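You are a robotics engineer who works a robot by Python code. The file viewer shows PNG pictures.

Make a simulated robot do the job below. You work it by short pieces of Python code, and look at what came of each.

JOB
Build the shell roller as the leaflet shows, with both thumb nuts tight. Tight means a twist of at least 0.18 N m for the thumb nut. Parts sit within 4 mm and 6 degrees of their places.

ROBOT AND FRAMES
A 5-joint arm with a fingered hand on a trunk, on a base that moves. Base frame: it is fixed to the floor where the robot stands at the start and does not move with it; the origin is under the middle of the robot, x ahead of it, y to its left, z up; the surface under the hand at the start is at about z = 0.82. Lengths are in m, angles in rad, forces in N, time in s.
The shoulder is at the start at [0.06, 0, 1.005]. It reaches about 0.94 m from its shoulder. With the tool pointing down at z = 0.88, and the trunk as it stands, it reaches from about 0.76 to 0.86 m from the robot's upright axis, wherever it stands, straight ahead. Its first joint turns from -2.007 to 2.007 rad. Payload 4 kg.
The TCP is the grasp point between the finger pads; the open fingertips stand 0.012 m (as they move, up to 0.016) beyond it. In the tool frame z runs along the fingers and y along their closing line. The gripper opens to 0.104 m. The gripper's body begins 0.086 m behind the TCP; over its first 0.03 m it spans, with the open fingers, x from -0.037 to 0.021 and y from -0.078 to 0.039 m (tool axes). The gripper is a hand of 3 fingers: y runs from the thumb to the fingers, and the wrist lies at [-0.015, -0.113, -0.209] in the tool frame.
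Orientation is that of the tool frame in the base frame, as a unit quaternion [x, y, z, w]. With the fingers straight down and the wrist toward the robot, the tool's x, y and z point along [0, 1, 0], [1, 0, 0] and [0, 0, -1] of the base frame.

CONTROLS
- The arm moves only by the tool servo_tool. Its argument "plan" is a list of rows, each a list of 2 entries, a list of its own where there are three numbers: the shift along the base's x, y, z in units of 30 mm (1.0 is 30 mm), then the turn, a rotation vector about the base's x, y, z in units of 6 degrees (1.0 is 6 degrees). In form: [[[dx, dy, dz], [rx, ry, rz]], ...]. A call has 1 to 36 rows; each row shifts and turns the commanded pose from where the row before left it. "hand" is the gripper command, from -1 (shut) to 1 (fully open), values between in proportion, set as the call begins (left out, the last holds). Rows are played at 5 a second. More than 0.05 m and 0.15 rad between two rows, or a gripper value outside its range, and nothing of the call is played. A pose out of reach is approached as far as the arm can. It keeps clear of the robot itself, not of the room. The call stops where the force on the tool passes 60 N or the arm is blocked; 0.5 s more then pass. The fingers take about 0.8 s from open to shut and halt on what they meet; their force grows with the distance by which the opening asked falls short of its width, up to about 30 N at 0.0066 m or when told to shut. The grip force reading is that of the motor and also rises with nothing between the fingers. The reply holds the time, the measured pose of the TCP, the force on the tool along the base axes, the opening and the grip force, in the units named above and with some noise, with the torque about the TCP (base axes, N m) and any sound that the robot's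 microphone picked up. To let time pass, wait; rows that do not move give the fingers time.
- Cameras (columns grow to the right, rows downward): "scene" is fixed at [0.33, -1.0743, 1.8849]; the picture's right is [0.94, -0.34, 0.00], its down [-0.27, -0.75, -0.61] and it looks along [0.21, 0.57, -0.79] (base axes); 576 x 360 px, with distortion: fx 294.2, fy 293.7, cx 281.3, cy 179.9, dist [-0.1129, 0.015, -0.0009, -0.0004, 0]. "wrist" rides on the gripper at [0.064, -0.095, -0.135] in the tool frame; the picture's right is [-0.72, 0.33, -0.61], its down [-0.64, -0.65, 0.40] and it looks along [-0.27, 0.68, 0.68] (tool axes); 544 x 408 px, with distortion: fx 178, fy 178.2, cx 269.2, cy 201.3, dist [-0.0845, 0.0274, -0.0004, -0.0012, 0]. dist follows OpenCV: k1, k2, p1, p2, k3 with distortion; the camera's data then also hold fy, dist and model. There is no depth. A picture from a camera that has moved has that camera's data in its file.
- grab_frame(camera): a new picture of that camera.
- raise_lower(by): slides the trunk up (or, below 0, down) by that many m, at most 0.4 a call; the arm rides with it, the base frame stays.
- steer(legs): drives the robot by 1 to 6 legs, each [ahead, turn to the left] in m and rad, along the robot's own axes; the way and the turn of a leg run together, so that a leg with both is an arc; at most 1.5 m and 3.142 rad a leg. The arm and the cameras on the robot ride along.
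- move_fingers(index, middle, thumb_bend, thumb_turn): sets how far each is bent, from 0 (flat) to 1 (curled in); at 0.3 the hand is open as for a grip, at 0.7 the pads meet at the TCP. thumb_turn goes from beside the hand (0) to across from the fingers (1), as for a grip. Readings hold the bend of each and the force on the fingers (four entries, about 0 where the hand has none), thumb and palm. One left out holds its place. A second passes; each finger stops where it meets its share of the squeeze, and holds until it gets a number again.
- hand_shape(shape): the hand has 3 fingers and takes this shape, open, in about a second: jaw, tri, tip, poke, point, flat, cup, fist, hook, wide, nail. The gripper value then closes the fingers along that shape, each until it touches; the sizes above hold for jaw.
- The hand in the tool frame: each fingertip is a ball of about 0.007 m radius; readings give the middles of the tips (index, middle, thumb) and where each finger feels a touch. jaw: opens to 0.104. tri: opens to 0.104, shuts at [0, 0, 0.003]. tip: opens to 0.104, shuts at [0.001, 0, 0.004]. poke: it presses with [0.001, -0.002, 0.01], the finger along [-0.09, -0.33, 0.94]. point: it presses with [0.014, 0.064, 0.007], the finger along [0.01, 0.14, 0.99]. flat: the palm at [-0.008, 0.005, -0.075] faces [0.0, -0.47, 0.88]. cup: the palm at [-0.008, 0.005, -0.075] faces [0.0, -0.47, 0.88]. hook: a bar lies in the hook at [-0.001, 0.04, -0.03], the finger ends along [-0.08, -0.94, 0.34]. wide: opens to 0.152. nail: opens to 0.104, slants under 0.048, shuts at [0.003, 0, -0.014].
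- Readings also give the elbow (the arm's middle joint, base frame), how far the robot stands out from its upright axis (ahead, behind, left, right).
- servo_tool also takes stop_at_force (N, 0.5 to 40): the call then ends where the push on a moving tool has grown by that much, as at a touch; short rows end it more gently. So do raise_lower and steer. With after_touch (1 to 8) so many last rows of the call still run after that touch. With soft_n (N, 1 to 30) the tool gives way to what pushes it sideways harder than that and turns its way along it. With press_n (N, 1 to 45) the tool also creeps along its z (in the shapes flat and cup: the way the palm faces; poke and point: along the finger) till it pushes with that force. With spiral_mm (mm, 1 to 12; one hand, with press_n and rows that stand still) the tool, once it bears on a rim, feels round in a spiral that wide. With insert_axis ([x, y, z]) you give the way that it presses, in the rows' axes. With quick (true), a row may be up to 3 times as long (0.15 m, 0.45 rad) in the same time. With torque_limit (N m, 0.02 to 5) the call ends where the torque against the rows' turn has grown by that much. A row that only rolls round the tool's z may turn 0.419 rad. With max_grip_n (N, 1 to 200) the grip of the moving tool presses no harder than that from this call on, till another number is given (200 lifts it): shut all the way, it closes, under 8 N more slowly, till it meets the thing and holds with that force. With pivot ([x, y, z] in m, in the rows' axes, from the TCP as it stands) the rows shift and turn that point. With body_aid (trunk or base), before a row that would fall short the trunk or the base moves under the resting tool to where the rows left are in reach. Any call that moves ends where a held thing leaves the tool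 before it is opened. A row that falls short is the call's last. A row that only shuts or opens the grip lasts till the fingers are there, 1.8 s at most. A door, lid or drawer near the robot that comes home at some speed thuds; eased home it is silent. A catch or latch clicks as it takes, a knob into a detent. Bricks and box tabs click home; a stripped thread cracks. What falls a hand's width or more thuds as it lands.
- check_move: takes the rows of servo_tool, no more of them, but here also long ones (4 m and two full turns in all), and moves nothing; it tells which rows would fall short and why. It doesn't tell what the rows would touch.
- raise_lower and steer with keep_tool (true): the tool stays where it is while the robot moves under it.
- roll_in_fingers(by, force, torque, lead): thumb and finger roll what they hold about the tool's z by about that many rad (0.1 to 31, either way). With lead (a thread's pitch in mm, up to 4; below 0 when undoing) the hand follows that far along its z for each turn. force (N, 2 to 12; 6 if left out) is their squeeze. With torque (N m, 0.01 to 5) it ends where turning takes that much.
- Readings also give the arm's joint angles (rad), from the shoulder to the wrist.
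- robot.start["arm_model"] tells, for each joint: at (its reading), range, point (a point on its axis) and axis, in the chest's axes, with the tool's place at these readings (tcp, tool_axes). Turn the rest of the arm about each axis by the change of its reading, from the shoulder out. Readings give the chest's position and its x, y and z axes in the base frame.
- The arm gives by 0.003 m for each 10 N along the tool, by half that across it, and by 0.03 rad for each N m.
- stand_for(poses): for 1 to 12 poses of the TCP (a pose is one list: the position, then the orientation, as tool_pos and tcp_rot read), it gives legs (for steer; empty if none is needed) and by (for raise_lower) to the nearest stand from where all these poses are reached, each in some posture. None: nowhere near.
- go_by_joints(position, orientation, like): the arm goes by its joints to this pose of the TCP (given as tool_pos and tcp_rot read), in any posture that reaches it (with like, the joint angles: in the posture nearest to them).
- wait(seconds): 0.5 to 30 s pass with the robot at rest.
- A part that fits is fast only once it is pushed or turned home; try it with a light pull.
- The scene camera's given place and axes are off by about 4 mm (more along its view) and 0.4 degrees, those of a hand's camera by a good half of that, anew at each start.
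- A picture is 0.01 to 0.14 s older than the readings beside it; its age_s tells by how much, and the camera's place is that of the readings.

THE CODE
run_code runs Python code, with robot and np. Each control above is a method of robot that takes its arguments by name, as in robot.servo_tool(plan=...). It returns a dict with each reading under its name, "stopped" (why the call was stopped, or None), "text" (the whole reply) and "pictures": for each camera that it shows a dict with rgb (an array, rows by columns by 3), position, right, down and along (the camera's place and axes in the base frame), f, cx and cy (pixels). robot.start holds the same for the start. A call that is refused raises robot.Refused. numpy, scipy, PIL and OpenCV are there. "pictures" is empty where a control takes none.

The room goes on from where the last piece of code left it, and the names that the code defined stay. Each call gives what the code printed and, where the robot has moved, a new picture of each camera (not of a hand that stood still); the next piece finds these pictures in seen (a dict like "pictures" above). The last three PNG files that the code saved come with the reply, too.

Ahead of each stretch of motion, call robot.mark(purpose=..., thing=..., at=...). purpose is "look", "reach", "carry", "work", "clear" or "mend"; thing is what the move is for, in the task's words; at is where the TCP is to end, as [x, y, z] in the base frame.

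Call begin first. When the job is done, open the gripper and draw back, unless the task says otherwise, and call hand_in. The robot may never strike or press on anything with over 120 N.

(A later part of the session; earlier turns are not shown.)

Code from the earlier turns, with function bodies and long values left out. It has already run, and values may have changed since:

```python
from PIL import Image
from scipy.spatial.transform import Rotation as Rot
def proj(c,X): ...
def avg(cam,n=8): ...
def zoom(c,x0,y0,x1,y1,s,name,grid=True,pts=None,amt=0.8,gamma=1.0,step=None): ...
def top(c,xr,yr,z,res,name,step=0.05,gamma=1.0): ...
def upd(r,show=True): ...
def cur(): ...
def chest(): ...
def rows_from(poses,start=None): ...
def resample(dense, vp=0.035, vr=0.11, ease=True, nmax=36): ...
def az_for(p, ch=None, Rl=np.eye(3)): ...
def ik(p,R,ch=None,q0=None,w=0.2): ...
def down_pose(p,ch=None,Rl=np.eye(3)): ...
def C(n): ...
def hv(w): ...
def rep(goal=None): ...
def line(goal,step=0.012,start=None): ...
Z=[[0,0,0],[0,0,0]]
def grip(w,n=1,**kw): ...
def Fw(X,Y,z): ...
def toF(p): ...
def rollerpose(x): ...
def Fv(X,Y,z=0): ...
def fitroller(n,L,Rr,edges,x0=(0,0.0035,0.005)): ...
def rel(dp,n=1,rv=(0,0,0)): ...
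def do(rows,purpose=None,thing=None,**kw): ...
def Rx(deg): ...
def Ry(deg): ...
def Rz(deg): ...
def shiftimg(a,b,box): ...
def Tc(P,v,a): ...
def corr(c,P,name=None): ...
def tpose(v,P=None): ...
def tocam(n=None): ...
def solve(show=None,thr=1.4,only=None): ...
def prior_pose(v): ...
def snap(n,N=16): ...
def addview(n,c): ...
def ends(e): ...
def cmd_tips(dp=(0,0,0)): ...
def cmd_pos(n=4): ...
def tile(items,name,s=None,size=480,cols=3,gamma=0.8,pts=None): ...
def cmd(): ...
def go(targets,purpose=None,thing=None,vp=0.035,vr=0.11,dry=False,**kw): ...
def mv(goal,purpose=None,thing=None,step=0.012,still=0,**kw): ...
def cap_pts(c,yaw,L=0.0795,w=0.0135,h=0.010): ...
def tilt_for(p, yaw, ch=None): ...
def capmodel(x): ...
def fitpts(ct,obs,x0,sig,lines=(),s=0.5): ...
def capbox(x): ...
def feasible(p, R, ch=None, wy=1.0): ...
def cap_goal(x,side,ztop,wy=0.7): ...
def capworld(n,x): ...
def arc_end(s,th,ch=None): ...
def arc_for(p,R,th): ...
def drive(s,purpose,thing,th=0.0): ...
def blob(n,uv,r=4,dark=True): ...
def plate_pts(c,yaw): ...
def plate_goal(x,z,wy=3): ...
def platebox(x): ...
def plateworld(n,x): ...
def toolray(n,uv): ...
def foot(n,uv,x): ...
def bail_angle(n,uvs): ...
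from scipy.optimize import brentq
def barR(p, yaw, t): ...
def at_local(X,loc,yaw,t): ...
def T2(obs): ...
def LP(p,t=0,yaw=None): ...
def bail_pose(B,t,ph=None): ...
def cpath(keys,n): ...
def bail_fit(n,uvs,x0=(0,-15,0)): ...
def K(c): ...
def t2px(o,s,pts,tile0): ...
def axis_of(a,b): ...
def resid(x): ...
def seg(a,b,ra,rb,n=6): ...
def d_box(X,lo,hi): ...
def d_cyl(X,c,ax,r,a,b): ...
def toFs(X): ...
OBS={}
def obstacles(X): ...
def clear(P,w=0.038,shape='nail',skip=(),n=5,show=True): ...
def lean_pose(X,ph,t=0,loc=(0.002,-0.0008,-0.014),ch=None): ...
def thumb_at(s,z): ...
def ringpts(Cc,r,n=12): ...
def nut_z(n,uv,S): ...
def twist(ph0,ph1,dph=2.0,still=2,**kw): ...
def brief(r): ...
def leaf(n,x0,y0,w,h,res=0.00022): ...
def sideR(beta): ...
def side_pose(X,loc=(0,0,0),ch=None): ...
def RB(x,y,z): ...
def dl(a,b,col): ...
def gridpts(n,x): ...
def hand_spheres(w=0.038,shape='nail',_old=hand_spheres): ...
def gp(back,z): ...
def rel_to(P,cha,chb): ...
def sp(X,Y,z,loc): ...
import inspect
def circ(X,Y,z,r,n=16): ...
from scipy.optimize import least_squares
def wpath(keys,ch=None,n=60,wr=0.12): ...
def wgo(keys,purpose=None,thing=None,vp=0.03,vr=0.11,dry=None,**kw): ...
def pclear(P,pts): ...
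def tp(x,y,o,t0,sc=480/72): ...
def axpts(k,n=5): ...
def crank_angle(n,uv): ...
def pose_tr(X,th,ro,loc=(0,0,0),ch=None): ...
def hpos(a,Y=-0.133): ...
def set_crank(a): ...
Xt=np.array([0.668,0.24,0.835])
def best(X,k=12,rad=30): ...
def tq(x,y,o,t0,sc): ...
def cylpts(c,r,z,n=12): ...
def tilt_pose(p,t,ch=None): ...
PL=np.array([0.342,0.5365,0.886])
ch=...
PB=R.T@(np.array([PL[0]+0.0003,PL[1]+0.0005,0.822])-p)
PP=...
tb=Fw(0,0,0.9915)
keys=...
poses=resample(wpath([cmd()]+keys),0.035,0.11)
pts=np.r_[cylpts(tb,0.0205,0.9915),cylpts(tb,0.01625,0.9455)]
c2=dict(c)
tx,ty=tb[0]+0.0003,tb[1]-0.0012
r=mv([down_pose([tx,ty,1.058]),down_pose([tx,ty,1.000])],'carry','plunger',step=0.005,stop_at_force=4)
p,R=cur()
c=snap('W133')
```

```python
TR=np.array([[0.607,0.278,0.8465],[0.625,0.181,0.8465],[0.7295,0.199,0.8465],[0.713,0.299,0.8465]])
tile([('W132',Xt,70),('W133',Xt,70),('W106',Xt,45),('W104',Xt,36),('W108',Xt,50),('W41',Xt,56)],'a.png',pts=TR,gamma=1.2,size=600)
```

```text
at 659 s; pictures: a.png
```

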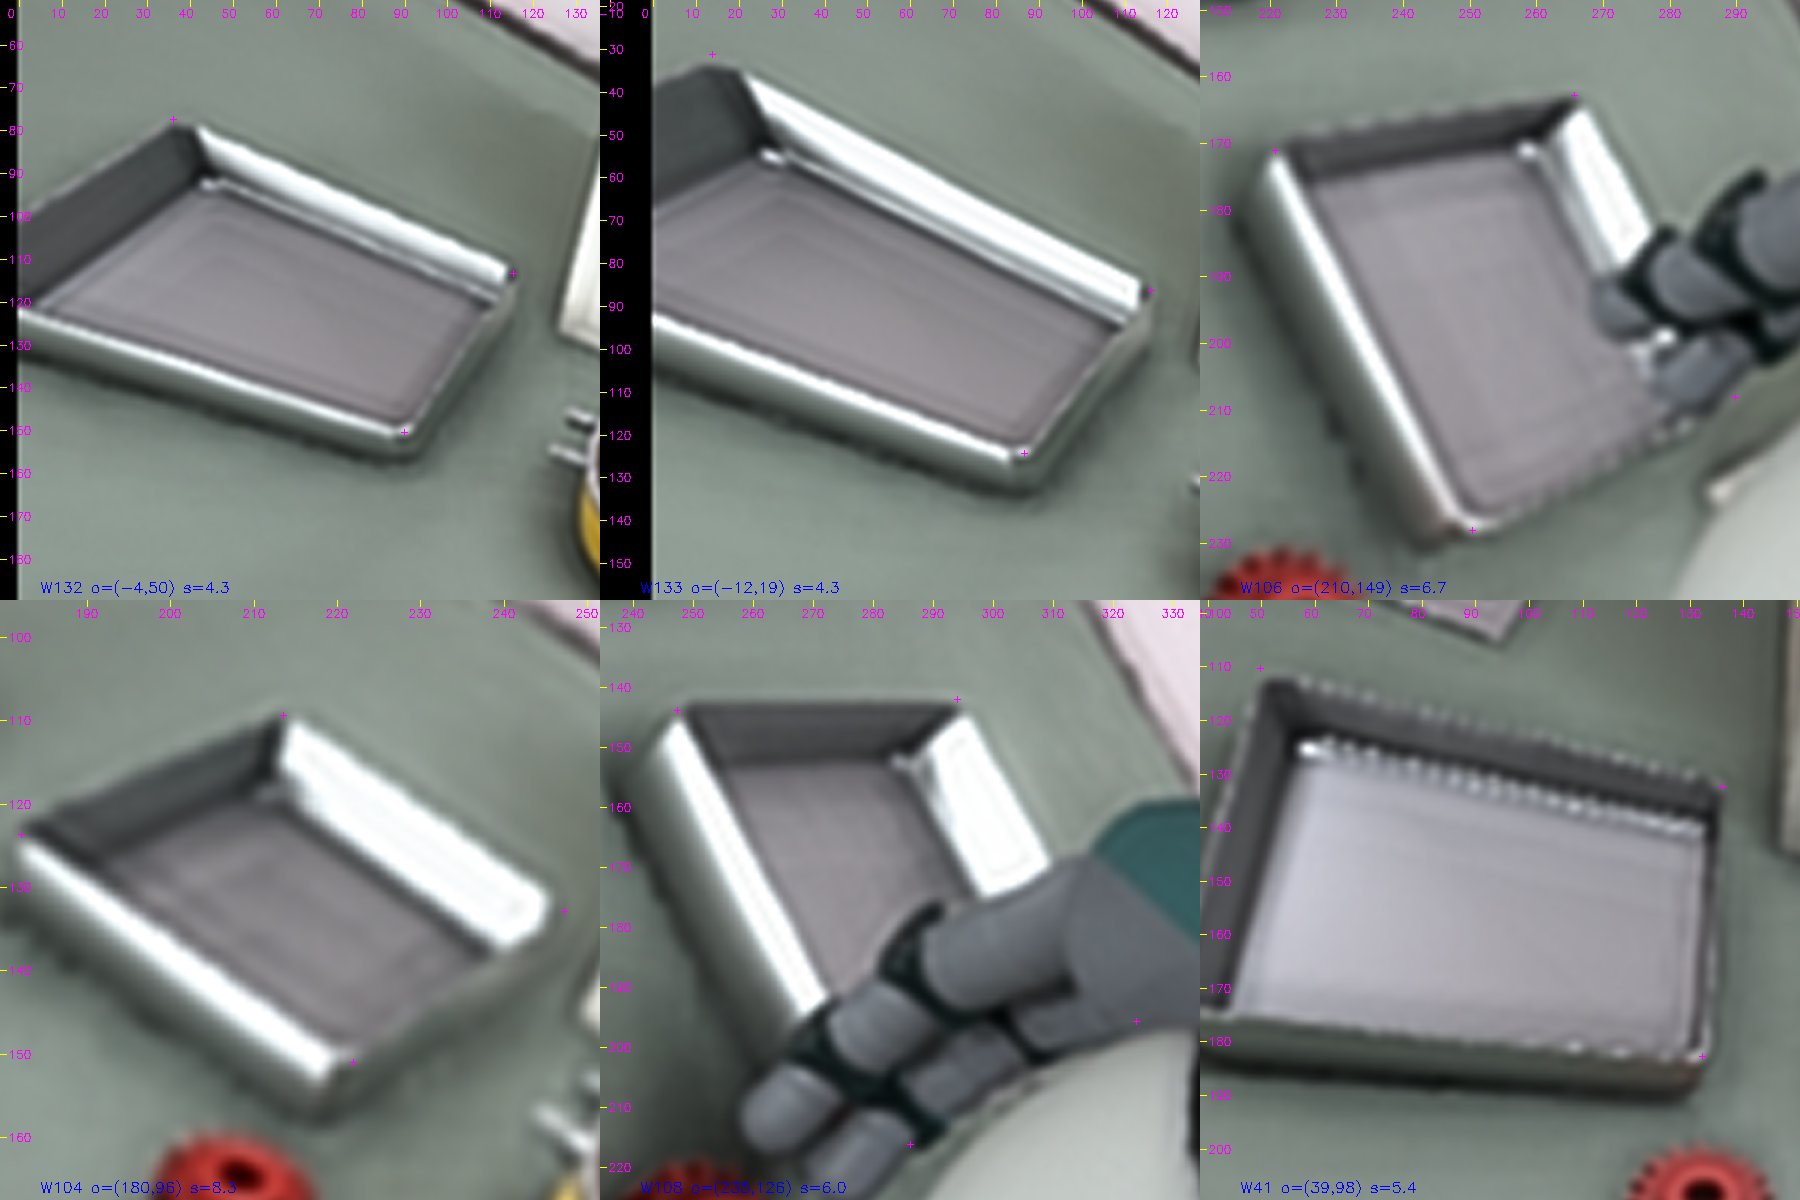

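```python
c1=chest()
FM=np.array([0.616,0.2295,0.8465]); TY=np.radians(10.2); TX=np.array([np.cos(TY),np.sin(TY),0])
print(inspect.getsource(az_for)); print('az pick',az_for(FM))
def yaw_at(s_,X=-0.12): return az_for(Fw(X,0,0.85),arc_end(s_,0,c1))
sb=brentq(lambda s_: yaw_at(s_)-np.degrees(0.1131),-0.4,-0.1); print(sb,arc_end(sb,0,c1))
for dz in (0,0.08,0.12,0.16,0.2):
    ch=arc_end(sb,0,c1); ch[2]+=dz; out=[]
    for X,z,t in [(-0.18,0.90,15),(-0.172,0.86,15),(-0.09,0.85,15),(-0.11,0.85,35),(-0.07,0.85,40)]:
        q,e1,e2=ik(*tilt_pose(Fw(X,0,z),t,ch),ch=ch,q0=np.array([1.5,0.3,2.0,0,0])); out.append((q[1:4].round(2).tolist(),round(e1,3)))
    print(dz,out)
# how far in can the pinch go
ch=arc_end(sb,0,c1); ch[2]+=0.16
for t in (10,15,20,25):
    for X in (-0.095,-0.085,-0.075,-0.065):
        print(t,X,clear(tilt_pose(Fw(X,0,0.851),t,ch),0.002,'tri',show=False)[:2],clear(tilt_pose(Fw(X,0,0.851),t,ch),0.014,'tri',show=False)[:1])
```

```text
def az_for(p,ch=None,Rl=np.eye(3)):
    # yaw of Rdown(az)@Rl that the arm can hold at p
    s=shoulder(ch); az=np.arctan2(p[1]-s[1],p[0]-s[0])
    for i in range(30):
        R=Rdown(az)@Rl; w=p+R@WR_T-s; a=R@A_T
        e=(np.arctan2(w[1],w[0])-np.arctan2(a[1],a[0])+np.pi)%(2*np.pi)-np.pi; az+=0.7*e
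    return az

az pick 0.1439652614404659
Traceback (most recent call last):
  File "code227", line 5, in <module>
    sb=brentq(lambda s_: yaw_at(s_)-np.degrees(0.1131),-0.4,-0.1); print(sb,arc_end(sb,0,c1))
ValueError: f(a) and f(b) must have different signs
at 659 s; pictures: none, as the robot has not moved
```

```python
sb=brentq(lambda s_: yaw_at(s_)-0.1131,-0.4,-0.1); print(sb,arc_end(sb,0,c1))
for dz in (0,0.08,0.12,0.16,0.2):
    ch=arc_end(sb,0,c1); ch[2]+=dz; out=[]
    for X,z,t in [(-0.18,0.90,15),(-0.172,0.86,15),(-0.09,0.85,15),(-0.11,0.85,35),(-0.07,0.85,40)]:
        q,e1,e2=ik(*tilt_pose(Fw(X,0,z),t,ch),ch=ch,q0=np.array([1.5,0.3,2.0,0,0])); out.append((q[1:4].round(2).tolist(),round(float(e1),3)))
    print(dz,out)
ch=arc_end(sb,0,c1); ch[2]+=0.16
for t in (10,15,20,25):
    for X in (-0.095,-0.085,-0.075,-0.065):
        print(t,X,clear(tilt_pose(Fw(X,0,0.851),t,ch),0.002,'tri',show=False)[:2],clear(tilt_pose(Fw(X,0,0.851),t,ch),0.014,'tri',show=False)[:1])
```

```text
-0.2455949595823911 [-0.0872 -0.1954  1.0075  1.6329]
0 [([-0.06, 2.57, -0.22], 0.009), ([0.1, 2.57, -0.38], 0.01), ([0.29, 2.37, -0.43], 0.0), ([0.41, 2.57, -1.09], 0.004), ([0.52, 2.47, -1.19], 0.0)]
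0.08 [([0.24, 2.57, -0.49], 0.016), ([0.41, 2.57, -0.71], 0.011), ([0.54, 2.35, -0.66], 0.0), ([0.73, 2.5, -1.35], 0.0), ([0.81, 2.38, -1.39], 0.0)]
0.12 [([0.41, 2.57, -0.68], 0.015), ([0.58, 2.57, -0.91], 0.004), ([0.67, 2.32, -0.76], 0.0), ([0.88, 2.44, -1.43], 0.0), ([0.95, 2.32, -1.46], 0.0)]
0.16 [([0.58, 2.57, -0.89], 0.009), ([0.75, 2.53, -1.04], 0.0), ([0.8, 2.28, -0.85], 0.0), ([1.03, 2.36, -1.5], 0.0), ([1.08, 2.24, -1.52], 0.0)]
0.2 [([0.75, 2.55, -1.07], 0.0), ([0.9, 2.46, -1.13], 0.0), ([0.93, 2.22, -0.92], 0.0), ([1.16, 2.27, -1.55], 0.0), ([1.21, 2.15, -1.56], 0.0)]
10 -0.095 [(16.2, 'index', 'roller'), (16.2, 'middle', 'roller')] [(15.3, 'index', 'roller')]
10 -0.085 [(6.5, 'index', 'roller'), (6.5, 'middle', 'roller')] [(5.6, 'index', 'roller')]
10 -0.075 [(-3.1, 'index', 'roller'), (-3.1, 'middle', 'roller')] [(-4.0, 'index', 'roller')]
10 -0.065 [(-12.3, 'index', 'roller'), (-12.3, 'middle', 'roller')] [(-13.1, 'index', 'roller')]
15 -0.095 [(17.0, 'thumb', 'table'), (19.9, 'index', 'roller')] [(15.5, 'thumb', 'table')]
15 -0.085 [(10.7, 'index', 'roller'), (10.7, 'middle', 'roller')] [(9.4, 'index', 'roller')]
15 -0.075 [(1.2, 'index', 'roller'), (1.2, 'middle', 'roller')] [(0.3, 'index', 'roller')]
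15 -0.065 [(-8.5, 'index', 'roller'), (-8.5, 'middle', 'roller')] [(-9.4, 'index', 'roller')]
20 -0.095 [(16.4, 'thumb', 'table'), (20.8, 'index', 'table')] [(14.4, 'thumb', 'table')]
20 -0.085 [(13.8, 'index', 'roller'), (13.8, 'middle', 'roller')] [(12.5, 'index', 'roller')]
20 -0.075 [(4.6, 'index', 'roller'), (4.6, 'middle', 'roller')] [(3.3, 'index', 'roller')]
20 -0.065 [(-3.9, 'index', 'roller'), (-3.9, 'middle', 'roller')] [(-5.2, 'index', 'roller')]
25 -0.095 [(15.9, 'thumb', 'table'), (21.5, 'index', 'table')] [(13.4, 'thumb', 'table')]
25 -0.085 [(15.9, 'thumb', 'table'), (16.5, 'index', 'roller')] [(13.4, 'thumb', 'table')]
25 -0.075 [(8.0, 'index', 'roller'), (8.0, 'middle', 'roller')] [(6.5, 'index', 'roller')]
25 -0.065 [(-1.1, 'index', 'roller'), (-1.1, 'middle', 'roller')] [(-2.4, 'index', 'roller')]
at 659 s; pictures: none, as the robot has not moved
```

```python
for b in best(np.array([0.53,0.24,0.84]),14,20): print(b)
for i,n in enumerate(['W41','W106','W39']):
    top(C(n),(0.38,0.76),(0.08,0.42),0.845,0.0006,'t%d.png'%i,step=0.05)
ims=[np.array(Image.open('t%d.png'%i)) for i in range(3)]
Image.fromarray(np.concatenate(ims,1)).save('a.png')
P=tilt_pose(FM+[0,0,-0.004],14)
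S=hand_spheres(0.03,'tri')['thumb']; print(np.c_[P[0]+S[:,:3]@P[1].T,S[:,3]].round(3))
```

```text
(np.float64(0.172), 'W111', [206.0, 158.0], [0.46, 0.15, 0.97])
(np.float64(0.173), 'W108', [188.0, 173.0], [0.47, 0.16, 0.98])
(np.float64(0.173), 'W110', [206.0, 159.0], [0.46, 0.15, 0.97])
(np.float64(0.18), 'W107', [188.0, 174.0], [0.47, 0.15, 0.99])
(np.float64(0.187), 'W109', [209.0, 157.0], [0.45, 0.14, 0.98])
(np.float64(0.193), 'W112', [197.0, 173.0], [0.46, 0.15, 0.99])
(np.float64(0.206), 'W17', [310.0, 212.0], [0.45, 0.31, 1.02])
(np.float64(0.238), 'W16', [280.0, 225.0], [0.48, 0.32, 1.06])
(np.float64(0.246), 'W106', [172.0, 200.0], [0.46, 0.15, 1.06])
(np.float64(0.277), 'W5', [299.0, 188.0], [0.3, 0.24, 0.99])
(np.float64(0.307), 'W4', [278.0, 202.0], [0.3, 0.24, 1.04])
(np.float64(0.329), 'W39', [107.0, 108.0], [0.39, 0.06, 1.07])
(np.float64(0.337), 'W41', [54.0, 238.0], [0.46, 0.16, 1.16])
(np.float64(0.356), 'W38', [110.0, 128.0], [0.38, 0.06, 1.11])
[[0.596 0.227 0.834 0.007]
 [0.592 0.226 0.843 0.008]
 [0.587 0.225 0.851 0.009]
 [0.587 0.225 0.851 0.009]
 [0.581 0.224 0.86  0.01 ]
 [0.574 0.223 0.869 0.011]
 [0.567 0.222 0.879 0.012]
 [0.567 0.222 0.879 0.014]
 [0.564 0.221 0.89  0.016]
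 [0.561 0.219 0.902 0.017]
 [0.558 0.217 0.913 0.019]
 [0.556 0.216 0.925 0.02 ]]
at 659 s; pictures: t1.png, t2.png, a.png
```

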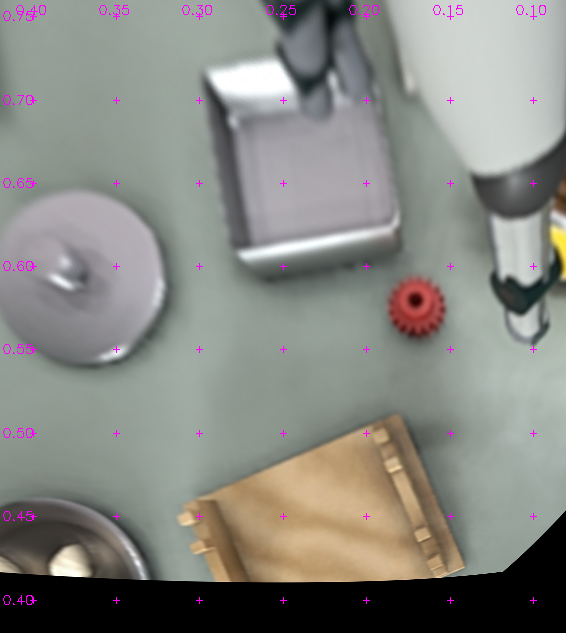

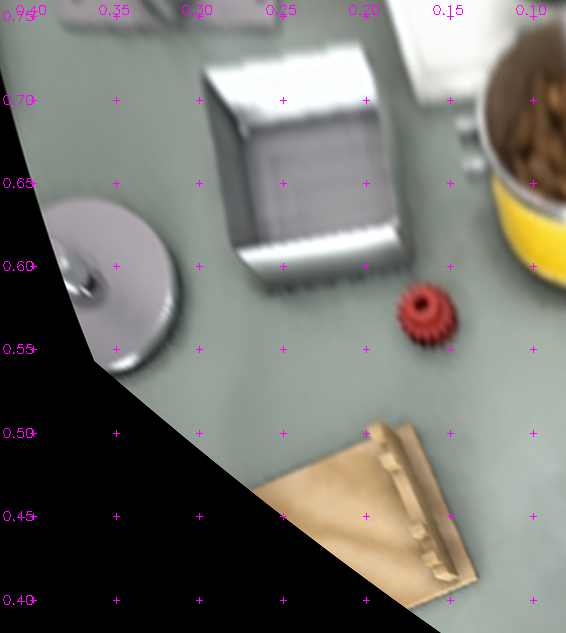

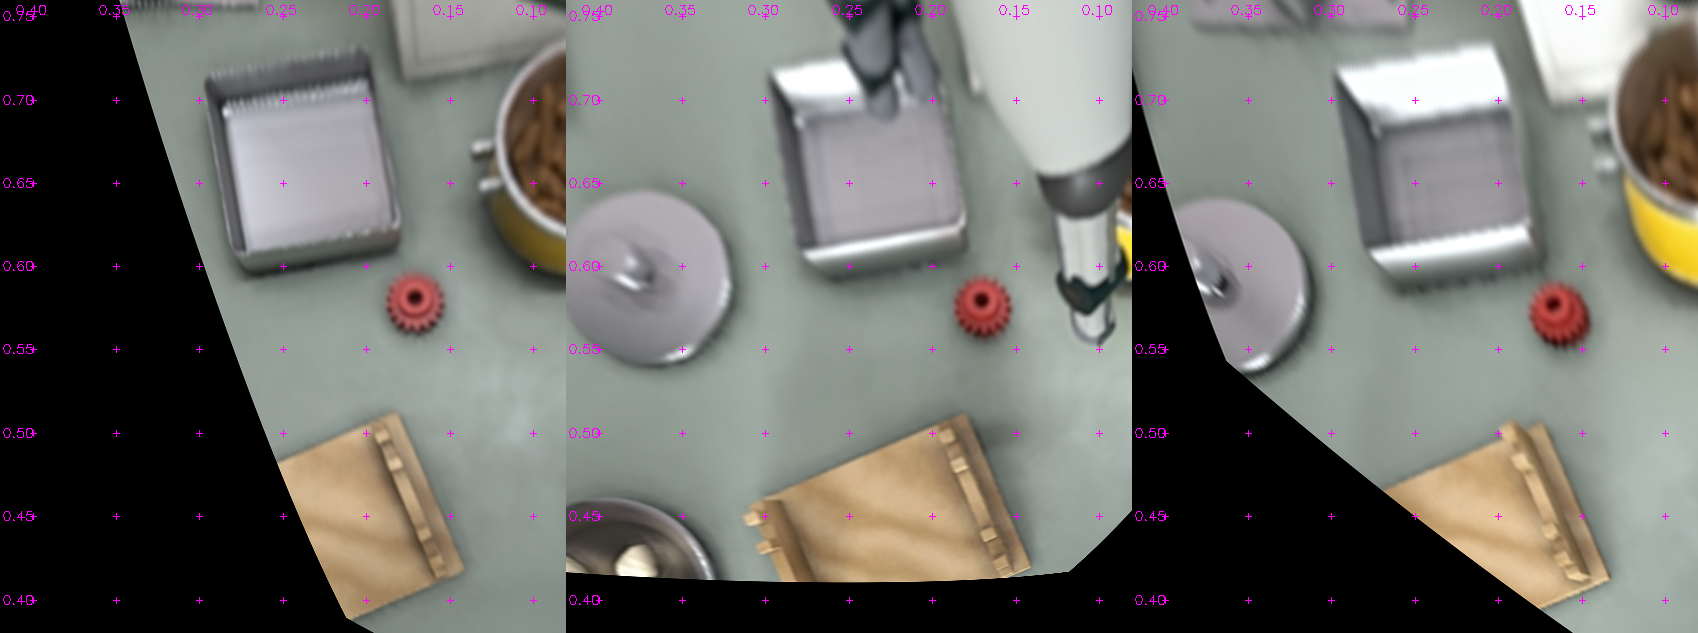

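```python
OBS['rack']=((0.44,0.235,0),(0,0,1),0.095,0.82,0.858); OBS['knob']=((tb[0],tb[1],0),(0,0,1),0.0195,0.99,1.011)
Pg=tilt_pose(FM+0.0015*TX+[0,0,-0.005],14)
Pu=(Pg[0]+np.array([-0.003,0,0.03]),Pg[1]); Pu=tilt_pose(Pu[0],14)
P1=down_pose([tx,ty+0.001,1.037])
robot.mark(purpose='clear',thing='plunger',at=list(map(float,P1[0])))
s=cmd(); r=upd(robot.servo_tool(plan=[Z]+rows_from(line(P1,0.016,s),s),hand=hv(0.05)),False); rep(P1)
keys=[down_pose([0.505,0.0,1.042]),tilt_pose([0.60,0.205,0.925],12),Pu]
poses=resample(wpath([cmd()]+keys),0.035,0.11)
m=[clear(P,0.045,'tri',show=False)[0] for P in poses]; print(m)
if min(m)[0]>12:
    r=wgo(keys,'reach','tray',vp=0.035,hand=hv(0.026))
    c=snap('W134'); tile([('W134',Xt-[0.02,0,0],75)],'a.png',pts=np.r_[TR,[FM]],cols=1,size=900,gamma=1.1)
    print(r['fingertips'])
```

```text
t 660.3 stop=None p=[ 0.4874 -0.0542  1.0368] F=[0.2, -0.1, -1.3] T=[-0.01, -0.01, 0.02] w=0.0495 g=0.0 err mm [ 0.3  0.8 -0.2] deg [-0.1 -0.1  0.1]
[(20.1, 'middle', 'knob'), (29.9, 'middle', 'knob'), (53.6, 'middle', 'knob'), (65.7, 'thumb', 'nutL'), (73.2, 'thumb', 'nutL'), (89.8, 'thumb', 'nutL'), (99.8, 'middle', 'ybowl'), (87.4, 'middle', 'ybowl'), (79.3, 'middle', 'ybowl'), (70.8, 'thumb', 'rack'), (53.9, 'thumb', 'rack'), (45.1, 'thumb', 'rack'), (32.5, 'thumb', 'table')]
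t 663.3 stop=None p=[0.617  0.2292 0.8707] F=[0.3, 0.3, -0.1] T=[0.0, 0.02, 0.03] w=0.0257 g=0.1 err mm [ 2.5 -0.6 -0.8] deg [ 0.3  0.  -0.4]
[[0.0092, 0.0197, 0.0042], [-0.0081, 0.0195, 0.004], [-0.0001, -0.0208, 0.0034]]
at 663 s; pictures: scene, wrist, a.png
```

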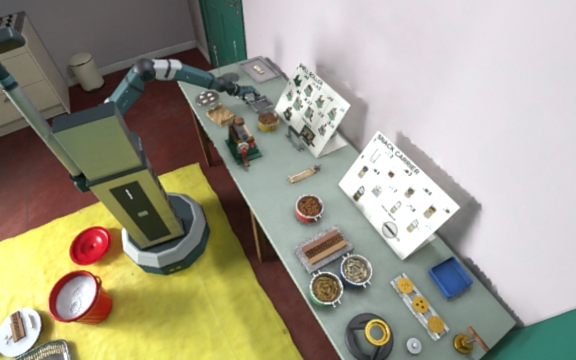

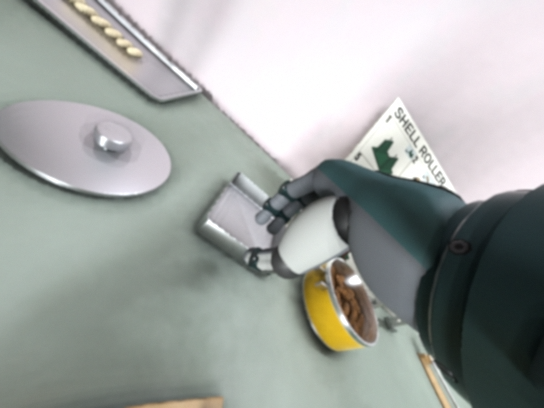

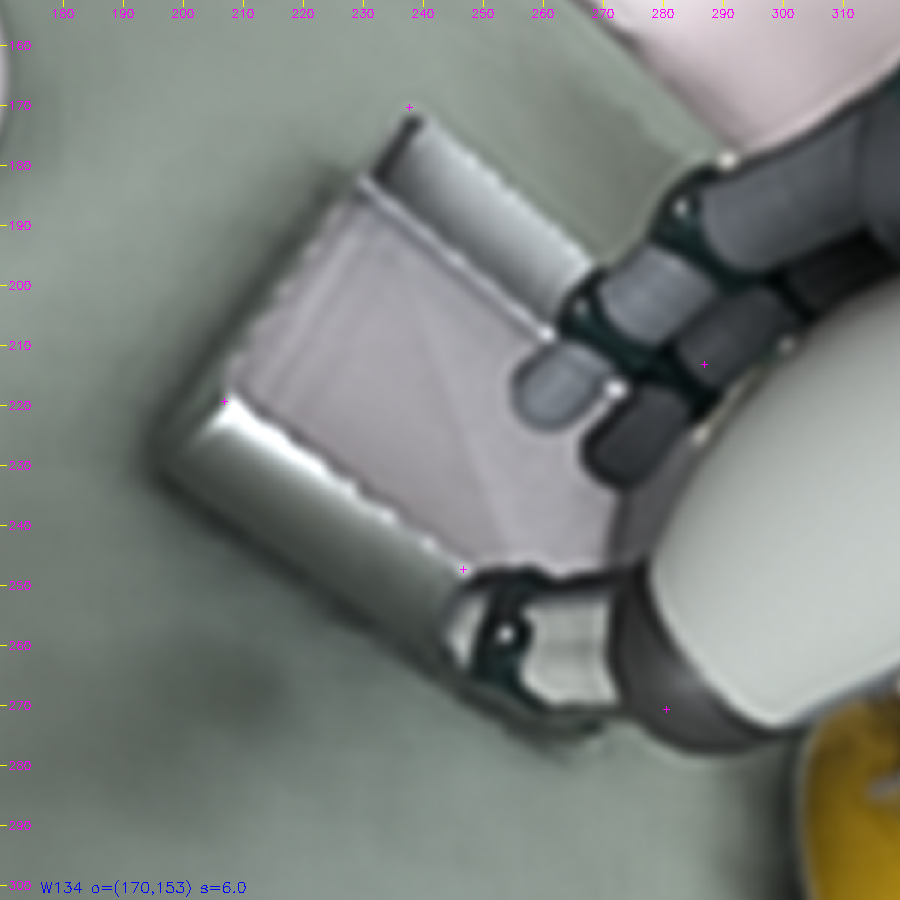

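```python
Pg2=tilt_pose(Pg[0]-0.002*TX+[0,0,0.0005],14)
r=mv(Pg2,'reach','tray',step=0.011)
r=grip(None,n=2,max_grip_n=22)
print(r.get('touch'))
c=snap('W135'); tile([('W135',Xt-[0.02,0,0],75)],'a.png',pts=np.r_[TR,[FM]],cols=1,size=900,gamma=1.1)
```

```text
t 664.4 stop=None p=[0.6161 0.2294 0.8413] F=[-0.4, 0.1, 0.6] T=[0.01, 0.0, 0.04] w=0.0257 g=0.0 err mm [ 0.6 -0.  -0.7] deg [-0.2 -0.2 -0.1]
t 666.3 stop=None p=[0.6163 0.2306 0.8404] F=[0.1, 1.1, -0.2] T=[-0.04, 0.01, -0.01] w=0.0002 g=22.0
   > mean force: [0.07, 0.09, 0.31]
   > touch: [[0.0067, 0.0001, 0.0034], [-0.0103, 0.0013, 0.0023], [-0.001, -0.0034, 0.003]]
[[0.0067, 0.004, 0.0037], [-0.0101, 0.0056, 0.003], [-0.0006, -0.0077, 0.0018]] [10.0, 9.1, 0.1, 0.0, 19.1, 0.0]
[[0.0067, 0.0001, 0.0034], [-0.0103, 0.0013, 0.0023], [-0.001, -0.0034, 0.003]]
at 666 s; pictures: scene, wrist, a.png
```

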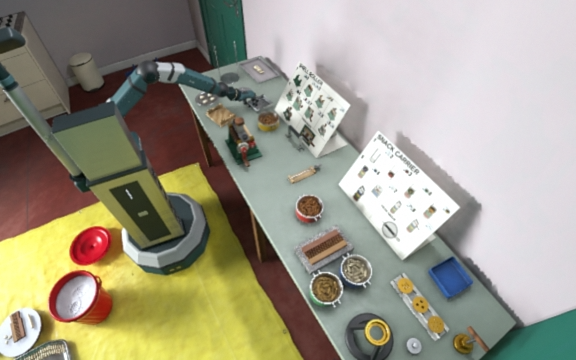

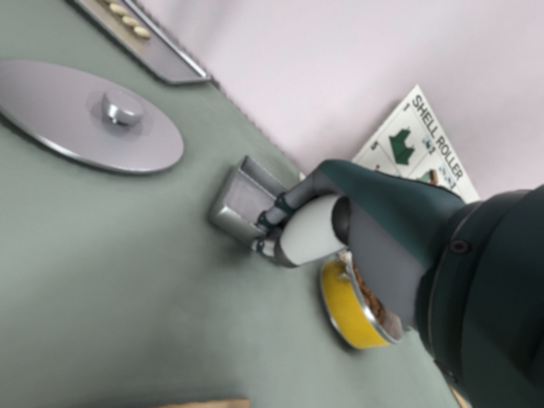

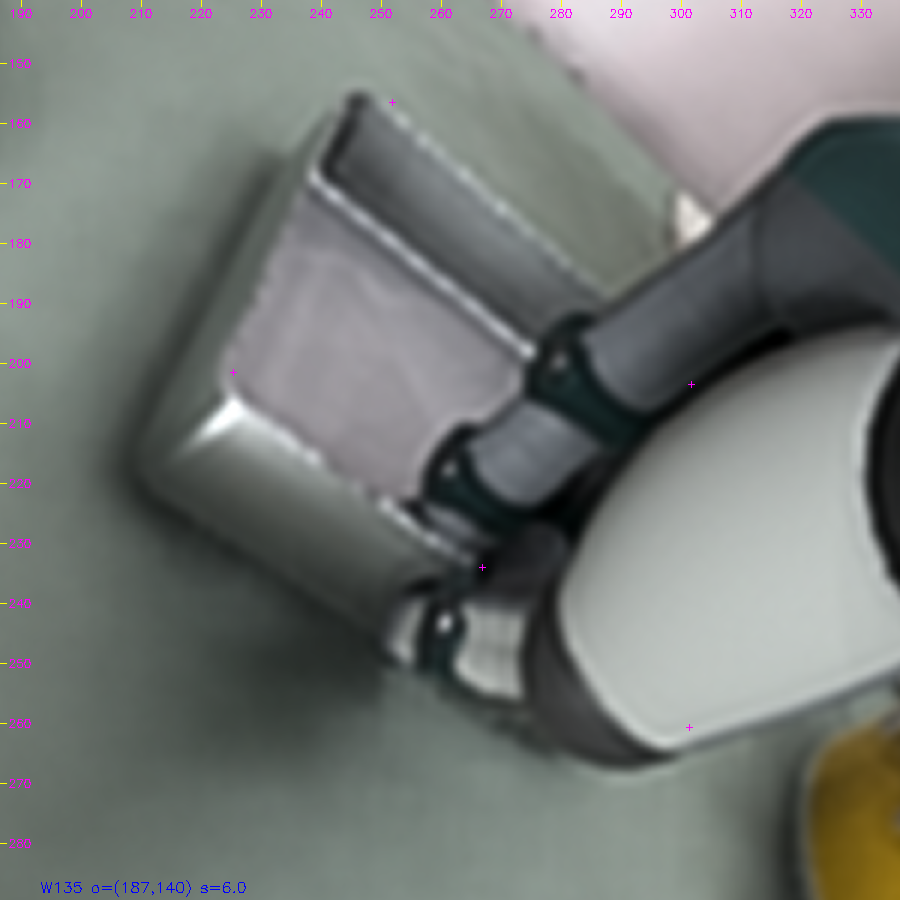

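```python
TLn,TWd,THt=0.106,0.098,0.0245
def tray_corners(x):
    # x: front-rim middle (3) + rotvec(3), base frame; tray axes: X along, Y left, Z up
    R=Rot.from_rotvec(x[3:]).as_matrix(); L=np.array([[0,TWd/2,0],[0,-TWd/2,0],[TLn,-TWd/2,0],[TLn,TWd/2,0]]); return x[:3]+L@R.T
def seg_dist(c,A,B,uv):
    P=proj(c,A+np.linspace(-0.2,1.2,60)[:,None]*(B-A)); i=np.argmin(np.linalg.norm(P-uv,axis=1)); i=min(max(i,0),58); d=P[i+1]-P[i]; d/=np.linalg.norm(d); return d[0]*(uv[1]-P[i,1])-d[1]*(uv[0]-P[i,0])
EDG={'F':(0,1),'R':(1,2),'B':(2,3),'L':(3,0)}
def fit_tray(obs,x0,prior=None):
    def f(x):
        Cn=tray_corners(x); out=[]
        for n,e,uv in obs: out.append(seg_dist(C(n),Cn[EDG[e][0]],Cn[EDG[e][1]],np.array(uv,float)))
        if prior: out+=list(prior(x))
        return np.array(out)
    r=least_squares(f,x0,x_scale=[0.001]*3+[0.01]*3); return r.x,r.fun.round(1)
def t6(x,y,o,sc=6.0): return (x/sc+o[0]-0.5,y/sc+o[1]-0.5)
o4=(170,153); o5=(187,140)
ob4=[('W134','F',t6(260,415,o4)),('W134','F',t6(390,513,o4)),('W134','F',t6(440,549,o4)),('W134','B',t6(450,140,o4)),('W134','B',t6(570,243,o4)),('W134','L',t6(260,340,o4)),('W134','L',t6(400,128,o4))]
x0=np.r_[FM,0,0,TY]
x4,res=fit_tray(ob4,x0,lambda x:[(x[2]-0.8465)/0.0003,x[3]/0.003,x[4]/0.003]); print(x4[:3],np.degrees(x4[3:]),res)
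ob5=[('W135','F',t6(260,410,o5)),('W135','F',t6(390,502,o5)),('W135','F',t6(432,545,o5)),('W135','B',t6(395,116,o5)),('W135','B',t6(590,275,o5)),('W135','L',t6(240,325,o5)),('W135','L',t6(345,108,o5))]
x5,res=fit_tray(ob5,x0,lambda x:[(x[2]-0.8465)/0.0005,x[3]/0.01,x[4]/0.02]); print(x5[:3],np.degrees(x5[3:]),res)
p,R=tpose('W135'); print('hand yaw',np.degrees(np.arctan2(R[1,1],R[0,1])), 'rim mid in tool',R.T@(x5[:3]-p))
```

```text
[0.6171 0.2308 0.8465] [ 0.01   -0.0259 10.2412] [-0.3  0.3  0.4  0.4  0.4 -0.1  0.2  0.1  0.1 -0.2]
[0.6149 0.2318 0.8465] [ 0.0311 -0.659  14.8758] [-0.7 -0.5  1.4 -0.4  0.9 -0.1  0.2  0.1  0.1 -0.6]
hand yaw 8.227771335351687 rim mid in tool [ 0.002   0.0007 -0.0061]
at 666 s; pictures: none, as the robot has not moved
```

```python
sb=brentq(lambda s_: yaw_at(s_,-0.12)-(0.1131-np.radians(6.7)),-0.4,-0.1); S2=arc_end(sb,0,c1); print(sb,S2)
for t in (14,12,10,8,6):
    Pc=tilt_pose(Fw(-0.174,0,0.915),t,S2); q,e1,e2=ik(*Pc,ch=S2,q0=np.array([1.5,0.3,2.0,0,0])); print(t,q.round(3),round(e1,4))
    if q[2]<2.545: break
Pnow=rel_to(Pc,S2,c1); print(Pnow[0])
p,R=cur(); Rt=Rot.from_rotvec(x5[3:]).as_matrix()
TP=np.array([R.T@(x5[:3]+Rt@np.array([a,b,z])-p) for a in np.linspace(0,TLn,5) for b in np.linspace(-TWd/2,TWd/2,5) for z in (0,-THt)])
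keys=[tilt_pose(p+[-0.003,0,0.035],14),tilt_pose([0.555,0.212,0.918],14),Pnow]
poses=resample(wpath([cmd()]+keys),0.022,0.1)
for P in poses: print(P[0].round(3),clear(P,0.002,'tri',show=False)[0],pclear(P,TP))
print(robot.check_move(plan=rows_from(poses,cmd()))['text'][:200])
for f in np.linspace(0,1,8):
    P=rel_to(Pc,S2,arc_end(sb*f,0,c1)); print(P[0].round(3),pclear(P,TP))
```

```text
-0.19154180318121888 [-0.0906 -0.1415  1.0075  1.6329]
14 [ 1.652 -0.104  2.566 -0.191 -0.001] 0.0035
12 [ 1.652 -0.109  2.565 -0.17  -0.   ] 0.0
10 [ 1.652 -0.106  2.541 -0.114 -0.   ] 0.0
[0.302  0.1168 0.915 ]
[0.615 0.23  0.851] (17.6, 'thumb', 'table') [(11.0, 'table'), (61.9, 'ybowl')]
[0.614 0.231 0.869] (35.0, 'thumb', 'table') [(28.4, 'table'), (62.8, 'ybowl')]
[0.607 0.229 0.889] (55.0, 'thumb', 'table') [(48.4, 'table'), (62.5, 'ybowl')]
[0.591 0.224 0.904] (57.5, 'thumb', 'rack') [(55.1, 'rack'), (62.0, 'ybowl')]
[0.573 0.218 0.914] (53.7, 'thumb', 'rack') [(47.6, 'rack'), (60.9, 'ybowl')]
[0.553 0.211 0.918] (49.8, 'thumb', 'rack') [(42.5, 'rack'), (59.8, 'ybowl')]
[0.532 0.204 0.918] (48.2, 'thumb', 'rack') [(41.6, 'rack'), (57.4, 'ybowl')]
[0.512 0.197 0.918] (48.1, 'thumb', 'rack') [(41.6, 'rack'), (55.8, 'ybowl')]
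[0.491 0.189 0.918] (48.1, 'thumb', 'rack') [(41.4, 'rack'), (58.2, 'ybowl')]
[0.471 0.182 0.918] (48.0, 'thumb', 'rack') [(41.1, 'rack'), (64.5, 'ybowl')]
[0.45  0.174 0.918] (47.9, 'thumb', 'rack') [(40.4, 'rack'), (74.3, 'ybowl')]
[0.43  0.166 0.917] (47.7, 'thumb', 'rack') [(39.3, 'rack'), (74.8, 'table')]
[0.409 0.158 0.917] (47.5, 'thumb', 'rack') [(38.2, 'rack'), (73.9, 'table')]
[0.389 0.15  0.917] (47.9, 'thumb', 'rack') [(37.2, 'rack'), (72.8, 'table')]
[0.368 0.142 0.916] (49.9, 'index', 'rack') [(36.2, 'rack'), (71.8, 'table')]
[0.348 0.135 0.916] (55.7, 'index', 'rack') [(35.0, 'rack'), (70.6, 'table')]
[0.327 0.127 0.916] (66.8, 'index', 'rack') [(33.9, 'rack'), (69.4, 'table')]
[0.311 0.12  0.915] (78.2, 'index', 'rack') [(33.2, 'rack'), (68.4, 'table')]
[0.302 0.117 0.915] (85.4, 'index', 'rack') [(32.6, 'rack'), (67.9, 'table')]
every row is in reach
fingertips at the last pose, as now bent (base frame): [[0.307, 0.124, 0.912], [0.308, 0.107, 0.913], [0.295, 0.116, 0.912]]
[0.302 0.117 0.915] [(32.7, 'rack'), (67.8, 'table')]
[0.304 0.089 0.915] [(32.9, 'rack'), (50.2, 'wall')]
[0.305 0.062 0.915] [(28.0, 'wall'), (40.1, 'rack')]
[0.307 0.035 0.915] [(22.0, 'wall'), (24.0, 'roller')]
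[0.309 0.008 0.915] [(23.0, 'wall'), (23.9, 'roller')]
[ 0.31  -0.02   0.915] [(23.9, 'wall'), (24.7, 'roller')]
[ 0.312 -0.047  0.915] [(24.7, 'wall'), (25.5, 'roller')]
[ 0.314 -0.074  0.915] [(25.7, 'wall'), (26.6, 'roller')]
at 666 s; pictures: scene, wrist
```

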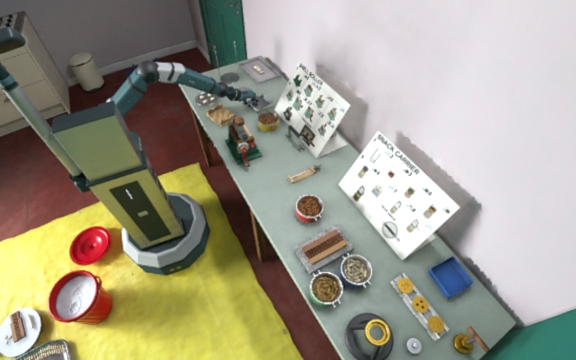

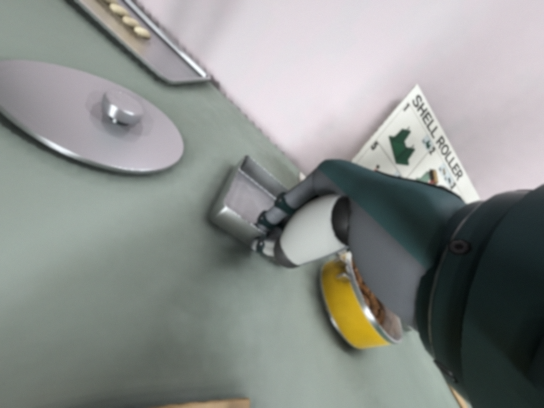

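```python
r=wgo(keys[:2],'carry','tray',vp=0.02)
print(r['fingertips'],r['finger forces'])
c=snap('W136'); p,R=tpose('W136')
TC=np.array([(tpose('W135')[1].T@(X-tpose('W135')[0])) for X in tray_corners(x5)])
tile([('W136',p+R@np.array([0,0.03,0.0]),75)],'a.png',pts=p+TC@R.T,cols=1,size=900,gamma=1.1)
```

```text
t 668.3 stop=None p=[0.5551 0.214  0.9194] F=[-1.0, 0.9, -1.3] T=[-0.01, 0.03, 0.03] w=0.0002 g=21.2 err mm [0.1 2.  1.4] deg [0.1 0.2 0.3]
   > touch: [[0.0091, 0.0011, 0.0013], [-0.0123, 0.003, 0.0018], [-0.0006, -0.002, 0.0039]]
[[0.0095, 0.0047, 0.0038], [-0.0113, 0.0068, 0.0049], [-0.0017, -0.0061, 0.0016]] [9.9, 10.1, 0.0, 0.0, 19.8, 0.0]
at 668 s; pictures: scene, wrist, a.png
```

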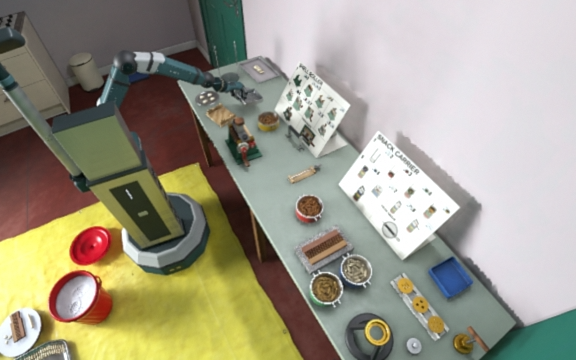

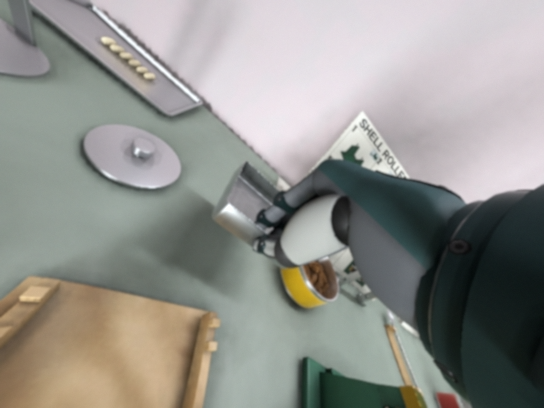

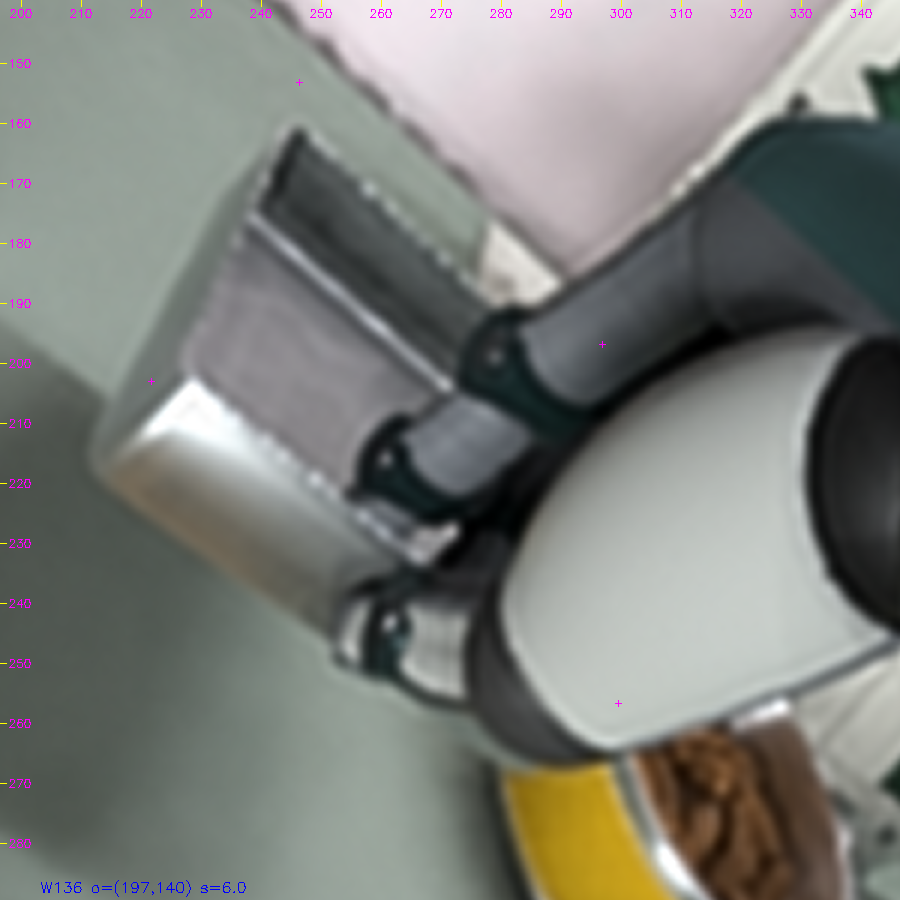

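```python
o6=(197,140)
ob6=[('W136','F',t6(215,392,o6)),('W136','F',t6(316,480,o6)),('W136','F',t6(365,518,o6)),('W136','F',t6(420,560,o6)),('W136','B',t6(325,147,o6)),('W136','B',t6(370,188,o6)),('W136','B',t6(470,278,o6)),('W136','L',t6(195,335,o6)),('W136','L',t6(285,145,o6))]
p,R=tpose('W136'); rm=np.array([0.002,0.0015,-0.0062])
x6,res=fit_tray(ob6,np.r_[p+R@rm,0,0.1,0.2],lambda x:list((R.T@(x[:3]-p)-rm)/0.001))
Rt6=Rot.from_rotvec(x6[3:]).as_matrix(); print(x6[:3],Rot.from_matrix(Rt6).as_euler('ZYX',degrees=True),res,'hand yaw',np.degrees(np.arctan2(R[1,1],R[0,1])),R.T@(x6[:3]-p))
c=snap('W137',8); addview('S11',avg('scene',16))
Cn=tray_corners(x6); bt=Cn-Rt6[:,2]*THt
tile([('W137',p+R@np.array([0,0.03,0.0]),75)],'a.png',pts=np.r_[Cn,bt],cols=1,size=900,gamma=1.1)
c=C('S11'); u,v=proj(c,x6[:3])[0].astype(int); zoom(c,u-25,v-25,u+35,v+25,14,'b.png',pts=proj(c,np.r_[Cn,bt]))
```

```text
[0.5548 0.2152 0.9257] [11.9203  5.4692  2.8994] [-0.3  0.4  0.1 -0.2 -0.4 -0.2  0.6 -0.9  0.1 -1.   0.1 -0.2] hand yaw 7.6769834634667244 [ 0.001   0.0016 -0.0064]
at 668 s; pictures: a.png, b.png
```

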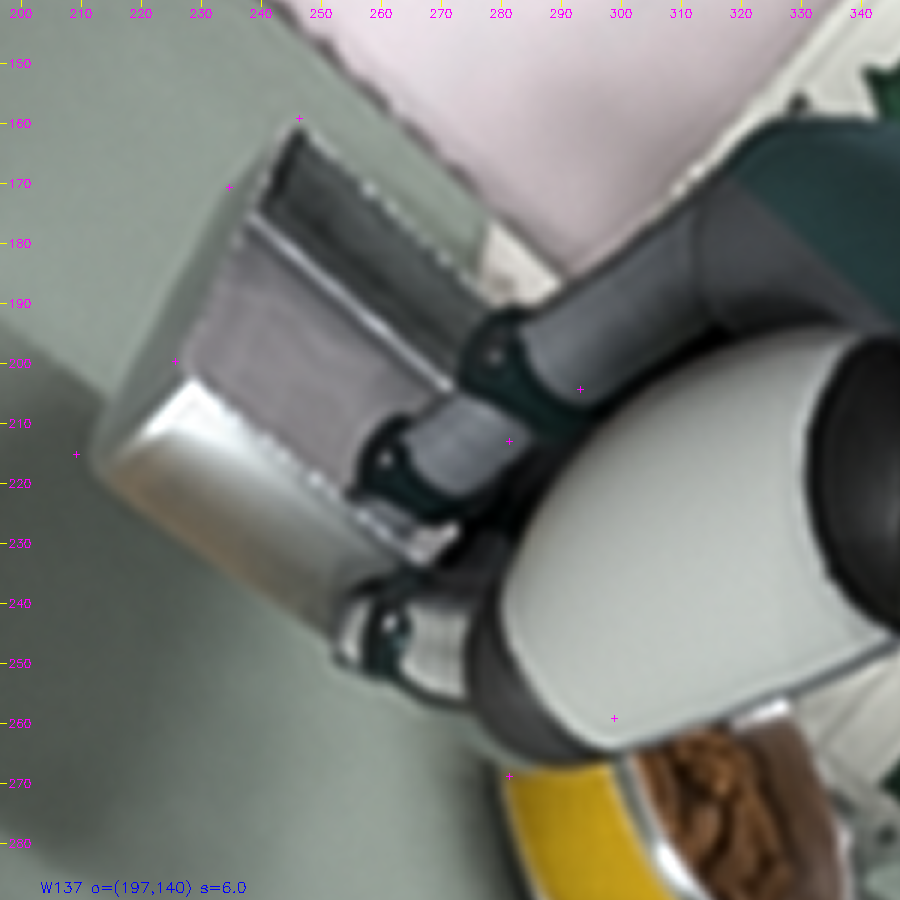

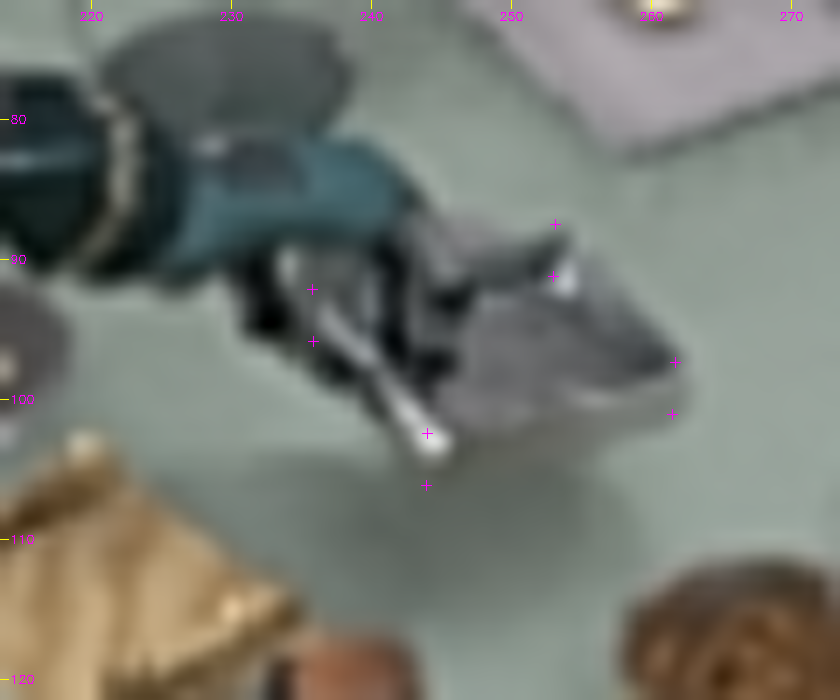

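```python
sb=brentq(lambda s_: yaw_at(s_,-0.12)-(0.1131-np.radians(5.0)),-0.4,-0.1); S2=arc_end(sb,0,c1); print(sb,S2)
Pc=tilt_pose(Fw(-0.175,0,0.918),10,S2); print(ik(*Pc,ch=S2,q0=np.array([1.5,0.3,2.0,0,0])))
Pnow=rel_to(Pc,S2,chest())
p,R=tpose('W136')
TP=np.array([R.T@(x6[:3]+Rt6@np.array([a,b,z])-p) for a in np.linspace(0,TLn,5) for b in np.linspace(-TWd/2,TWd/2,5) for z in (0,-THt)])
poses=resample(wpath([cmd(),Pnow]),0.024,0.1)
m=[pclear(P,TP)[0] for P in poses]; m2=[pclear(rel_to(Pc,S2,arc_end(sb*f,0,c1)),TP)[0] for f in np.linspace(0,1,8)]; print(m,m2)
if min(m)[0]>15 and min(m2)[0]>15:
    r=wgo([Pnow],'carry','tray',vp=0.024)
    c=snap('W138'); p,R=tpose('W138')
    TC=np.array([(tpose('W136')[1].T@(X-tpose('W136')[0])) for X in tray_corners(x6)])
    tile([('W138',p+R@np.array([0,0.03,0.0]),75)],'a.png',pts=p+TC@R.T,cols=1,size=900,gamma=1.1)
```

```text
-0.2052577385742602 [-0.0898 -0.1552  1.0075  1.6329]
(array([ 1.6191, -0.118 ,  2.5419, -0.1027, -0.0001]), np.float64(7.85245847245658e-06), np.float64(0.00011577238501155744))
[(43.5, 'rack'), (42.1, 'rack'), (39.5, 'rack'), (36.4, 'rack'), (33.7, 'rack'), (30.3, 'rack'), (28.5, 'rack'), (27.2, 'rack'), (26.1, 'rack'), (25.8, 'rack'), (26.1, 'rack'), (25.6, 'rack'), (26.1, 'rack')] [(26.2, 'rack'), (28.0, 'rack'), (32.0, 'rack'), (18.0, 'wall'), (19.3, 'wall'), (20.7, 'wall'), (22.0, 'wall'), (23.4, 'wall')]
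t 671.5 stop=None p=[0.3009 0.1311 0.9196] F=[-0.2, 0.0, -1.7] T=[0.02, 0.07, 0.02] w=0.0002 g=22.2 err mm [0.6 0.7 1.6] deg [ 0.  -0.1  0.1]
   > touch: [[0.0065, 0.0038, 0.0039], [-0.0132, -0.0016, 0.0008], [-0.0004, -0.0019, 0.0042]]
at 671 s; pictures: scene, wrist, a.png
```

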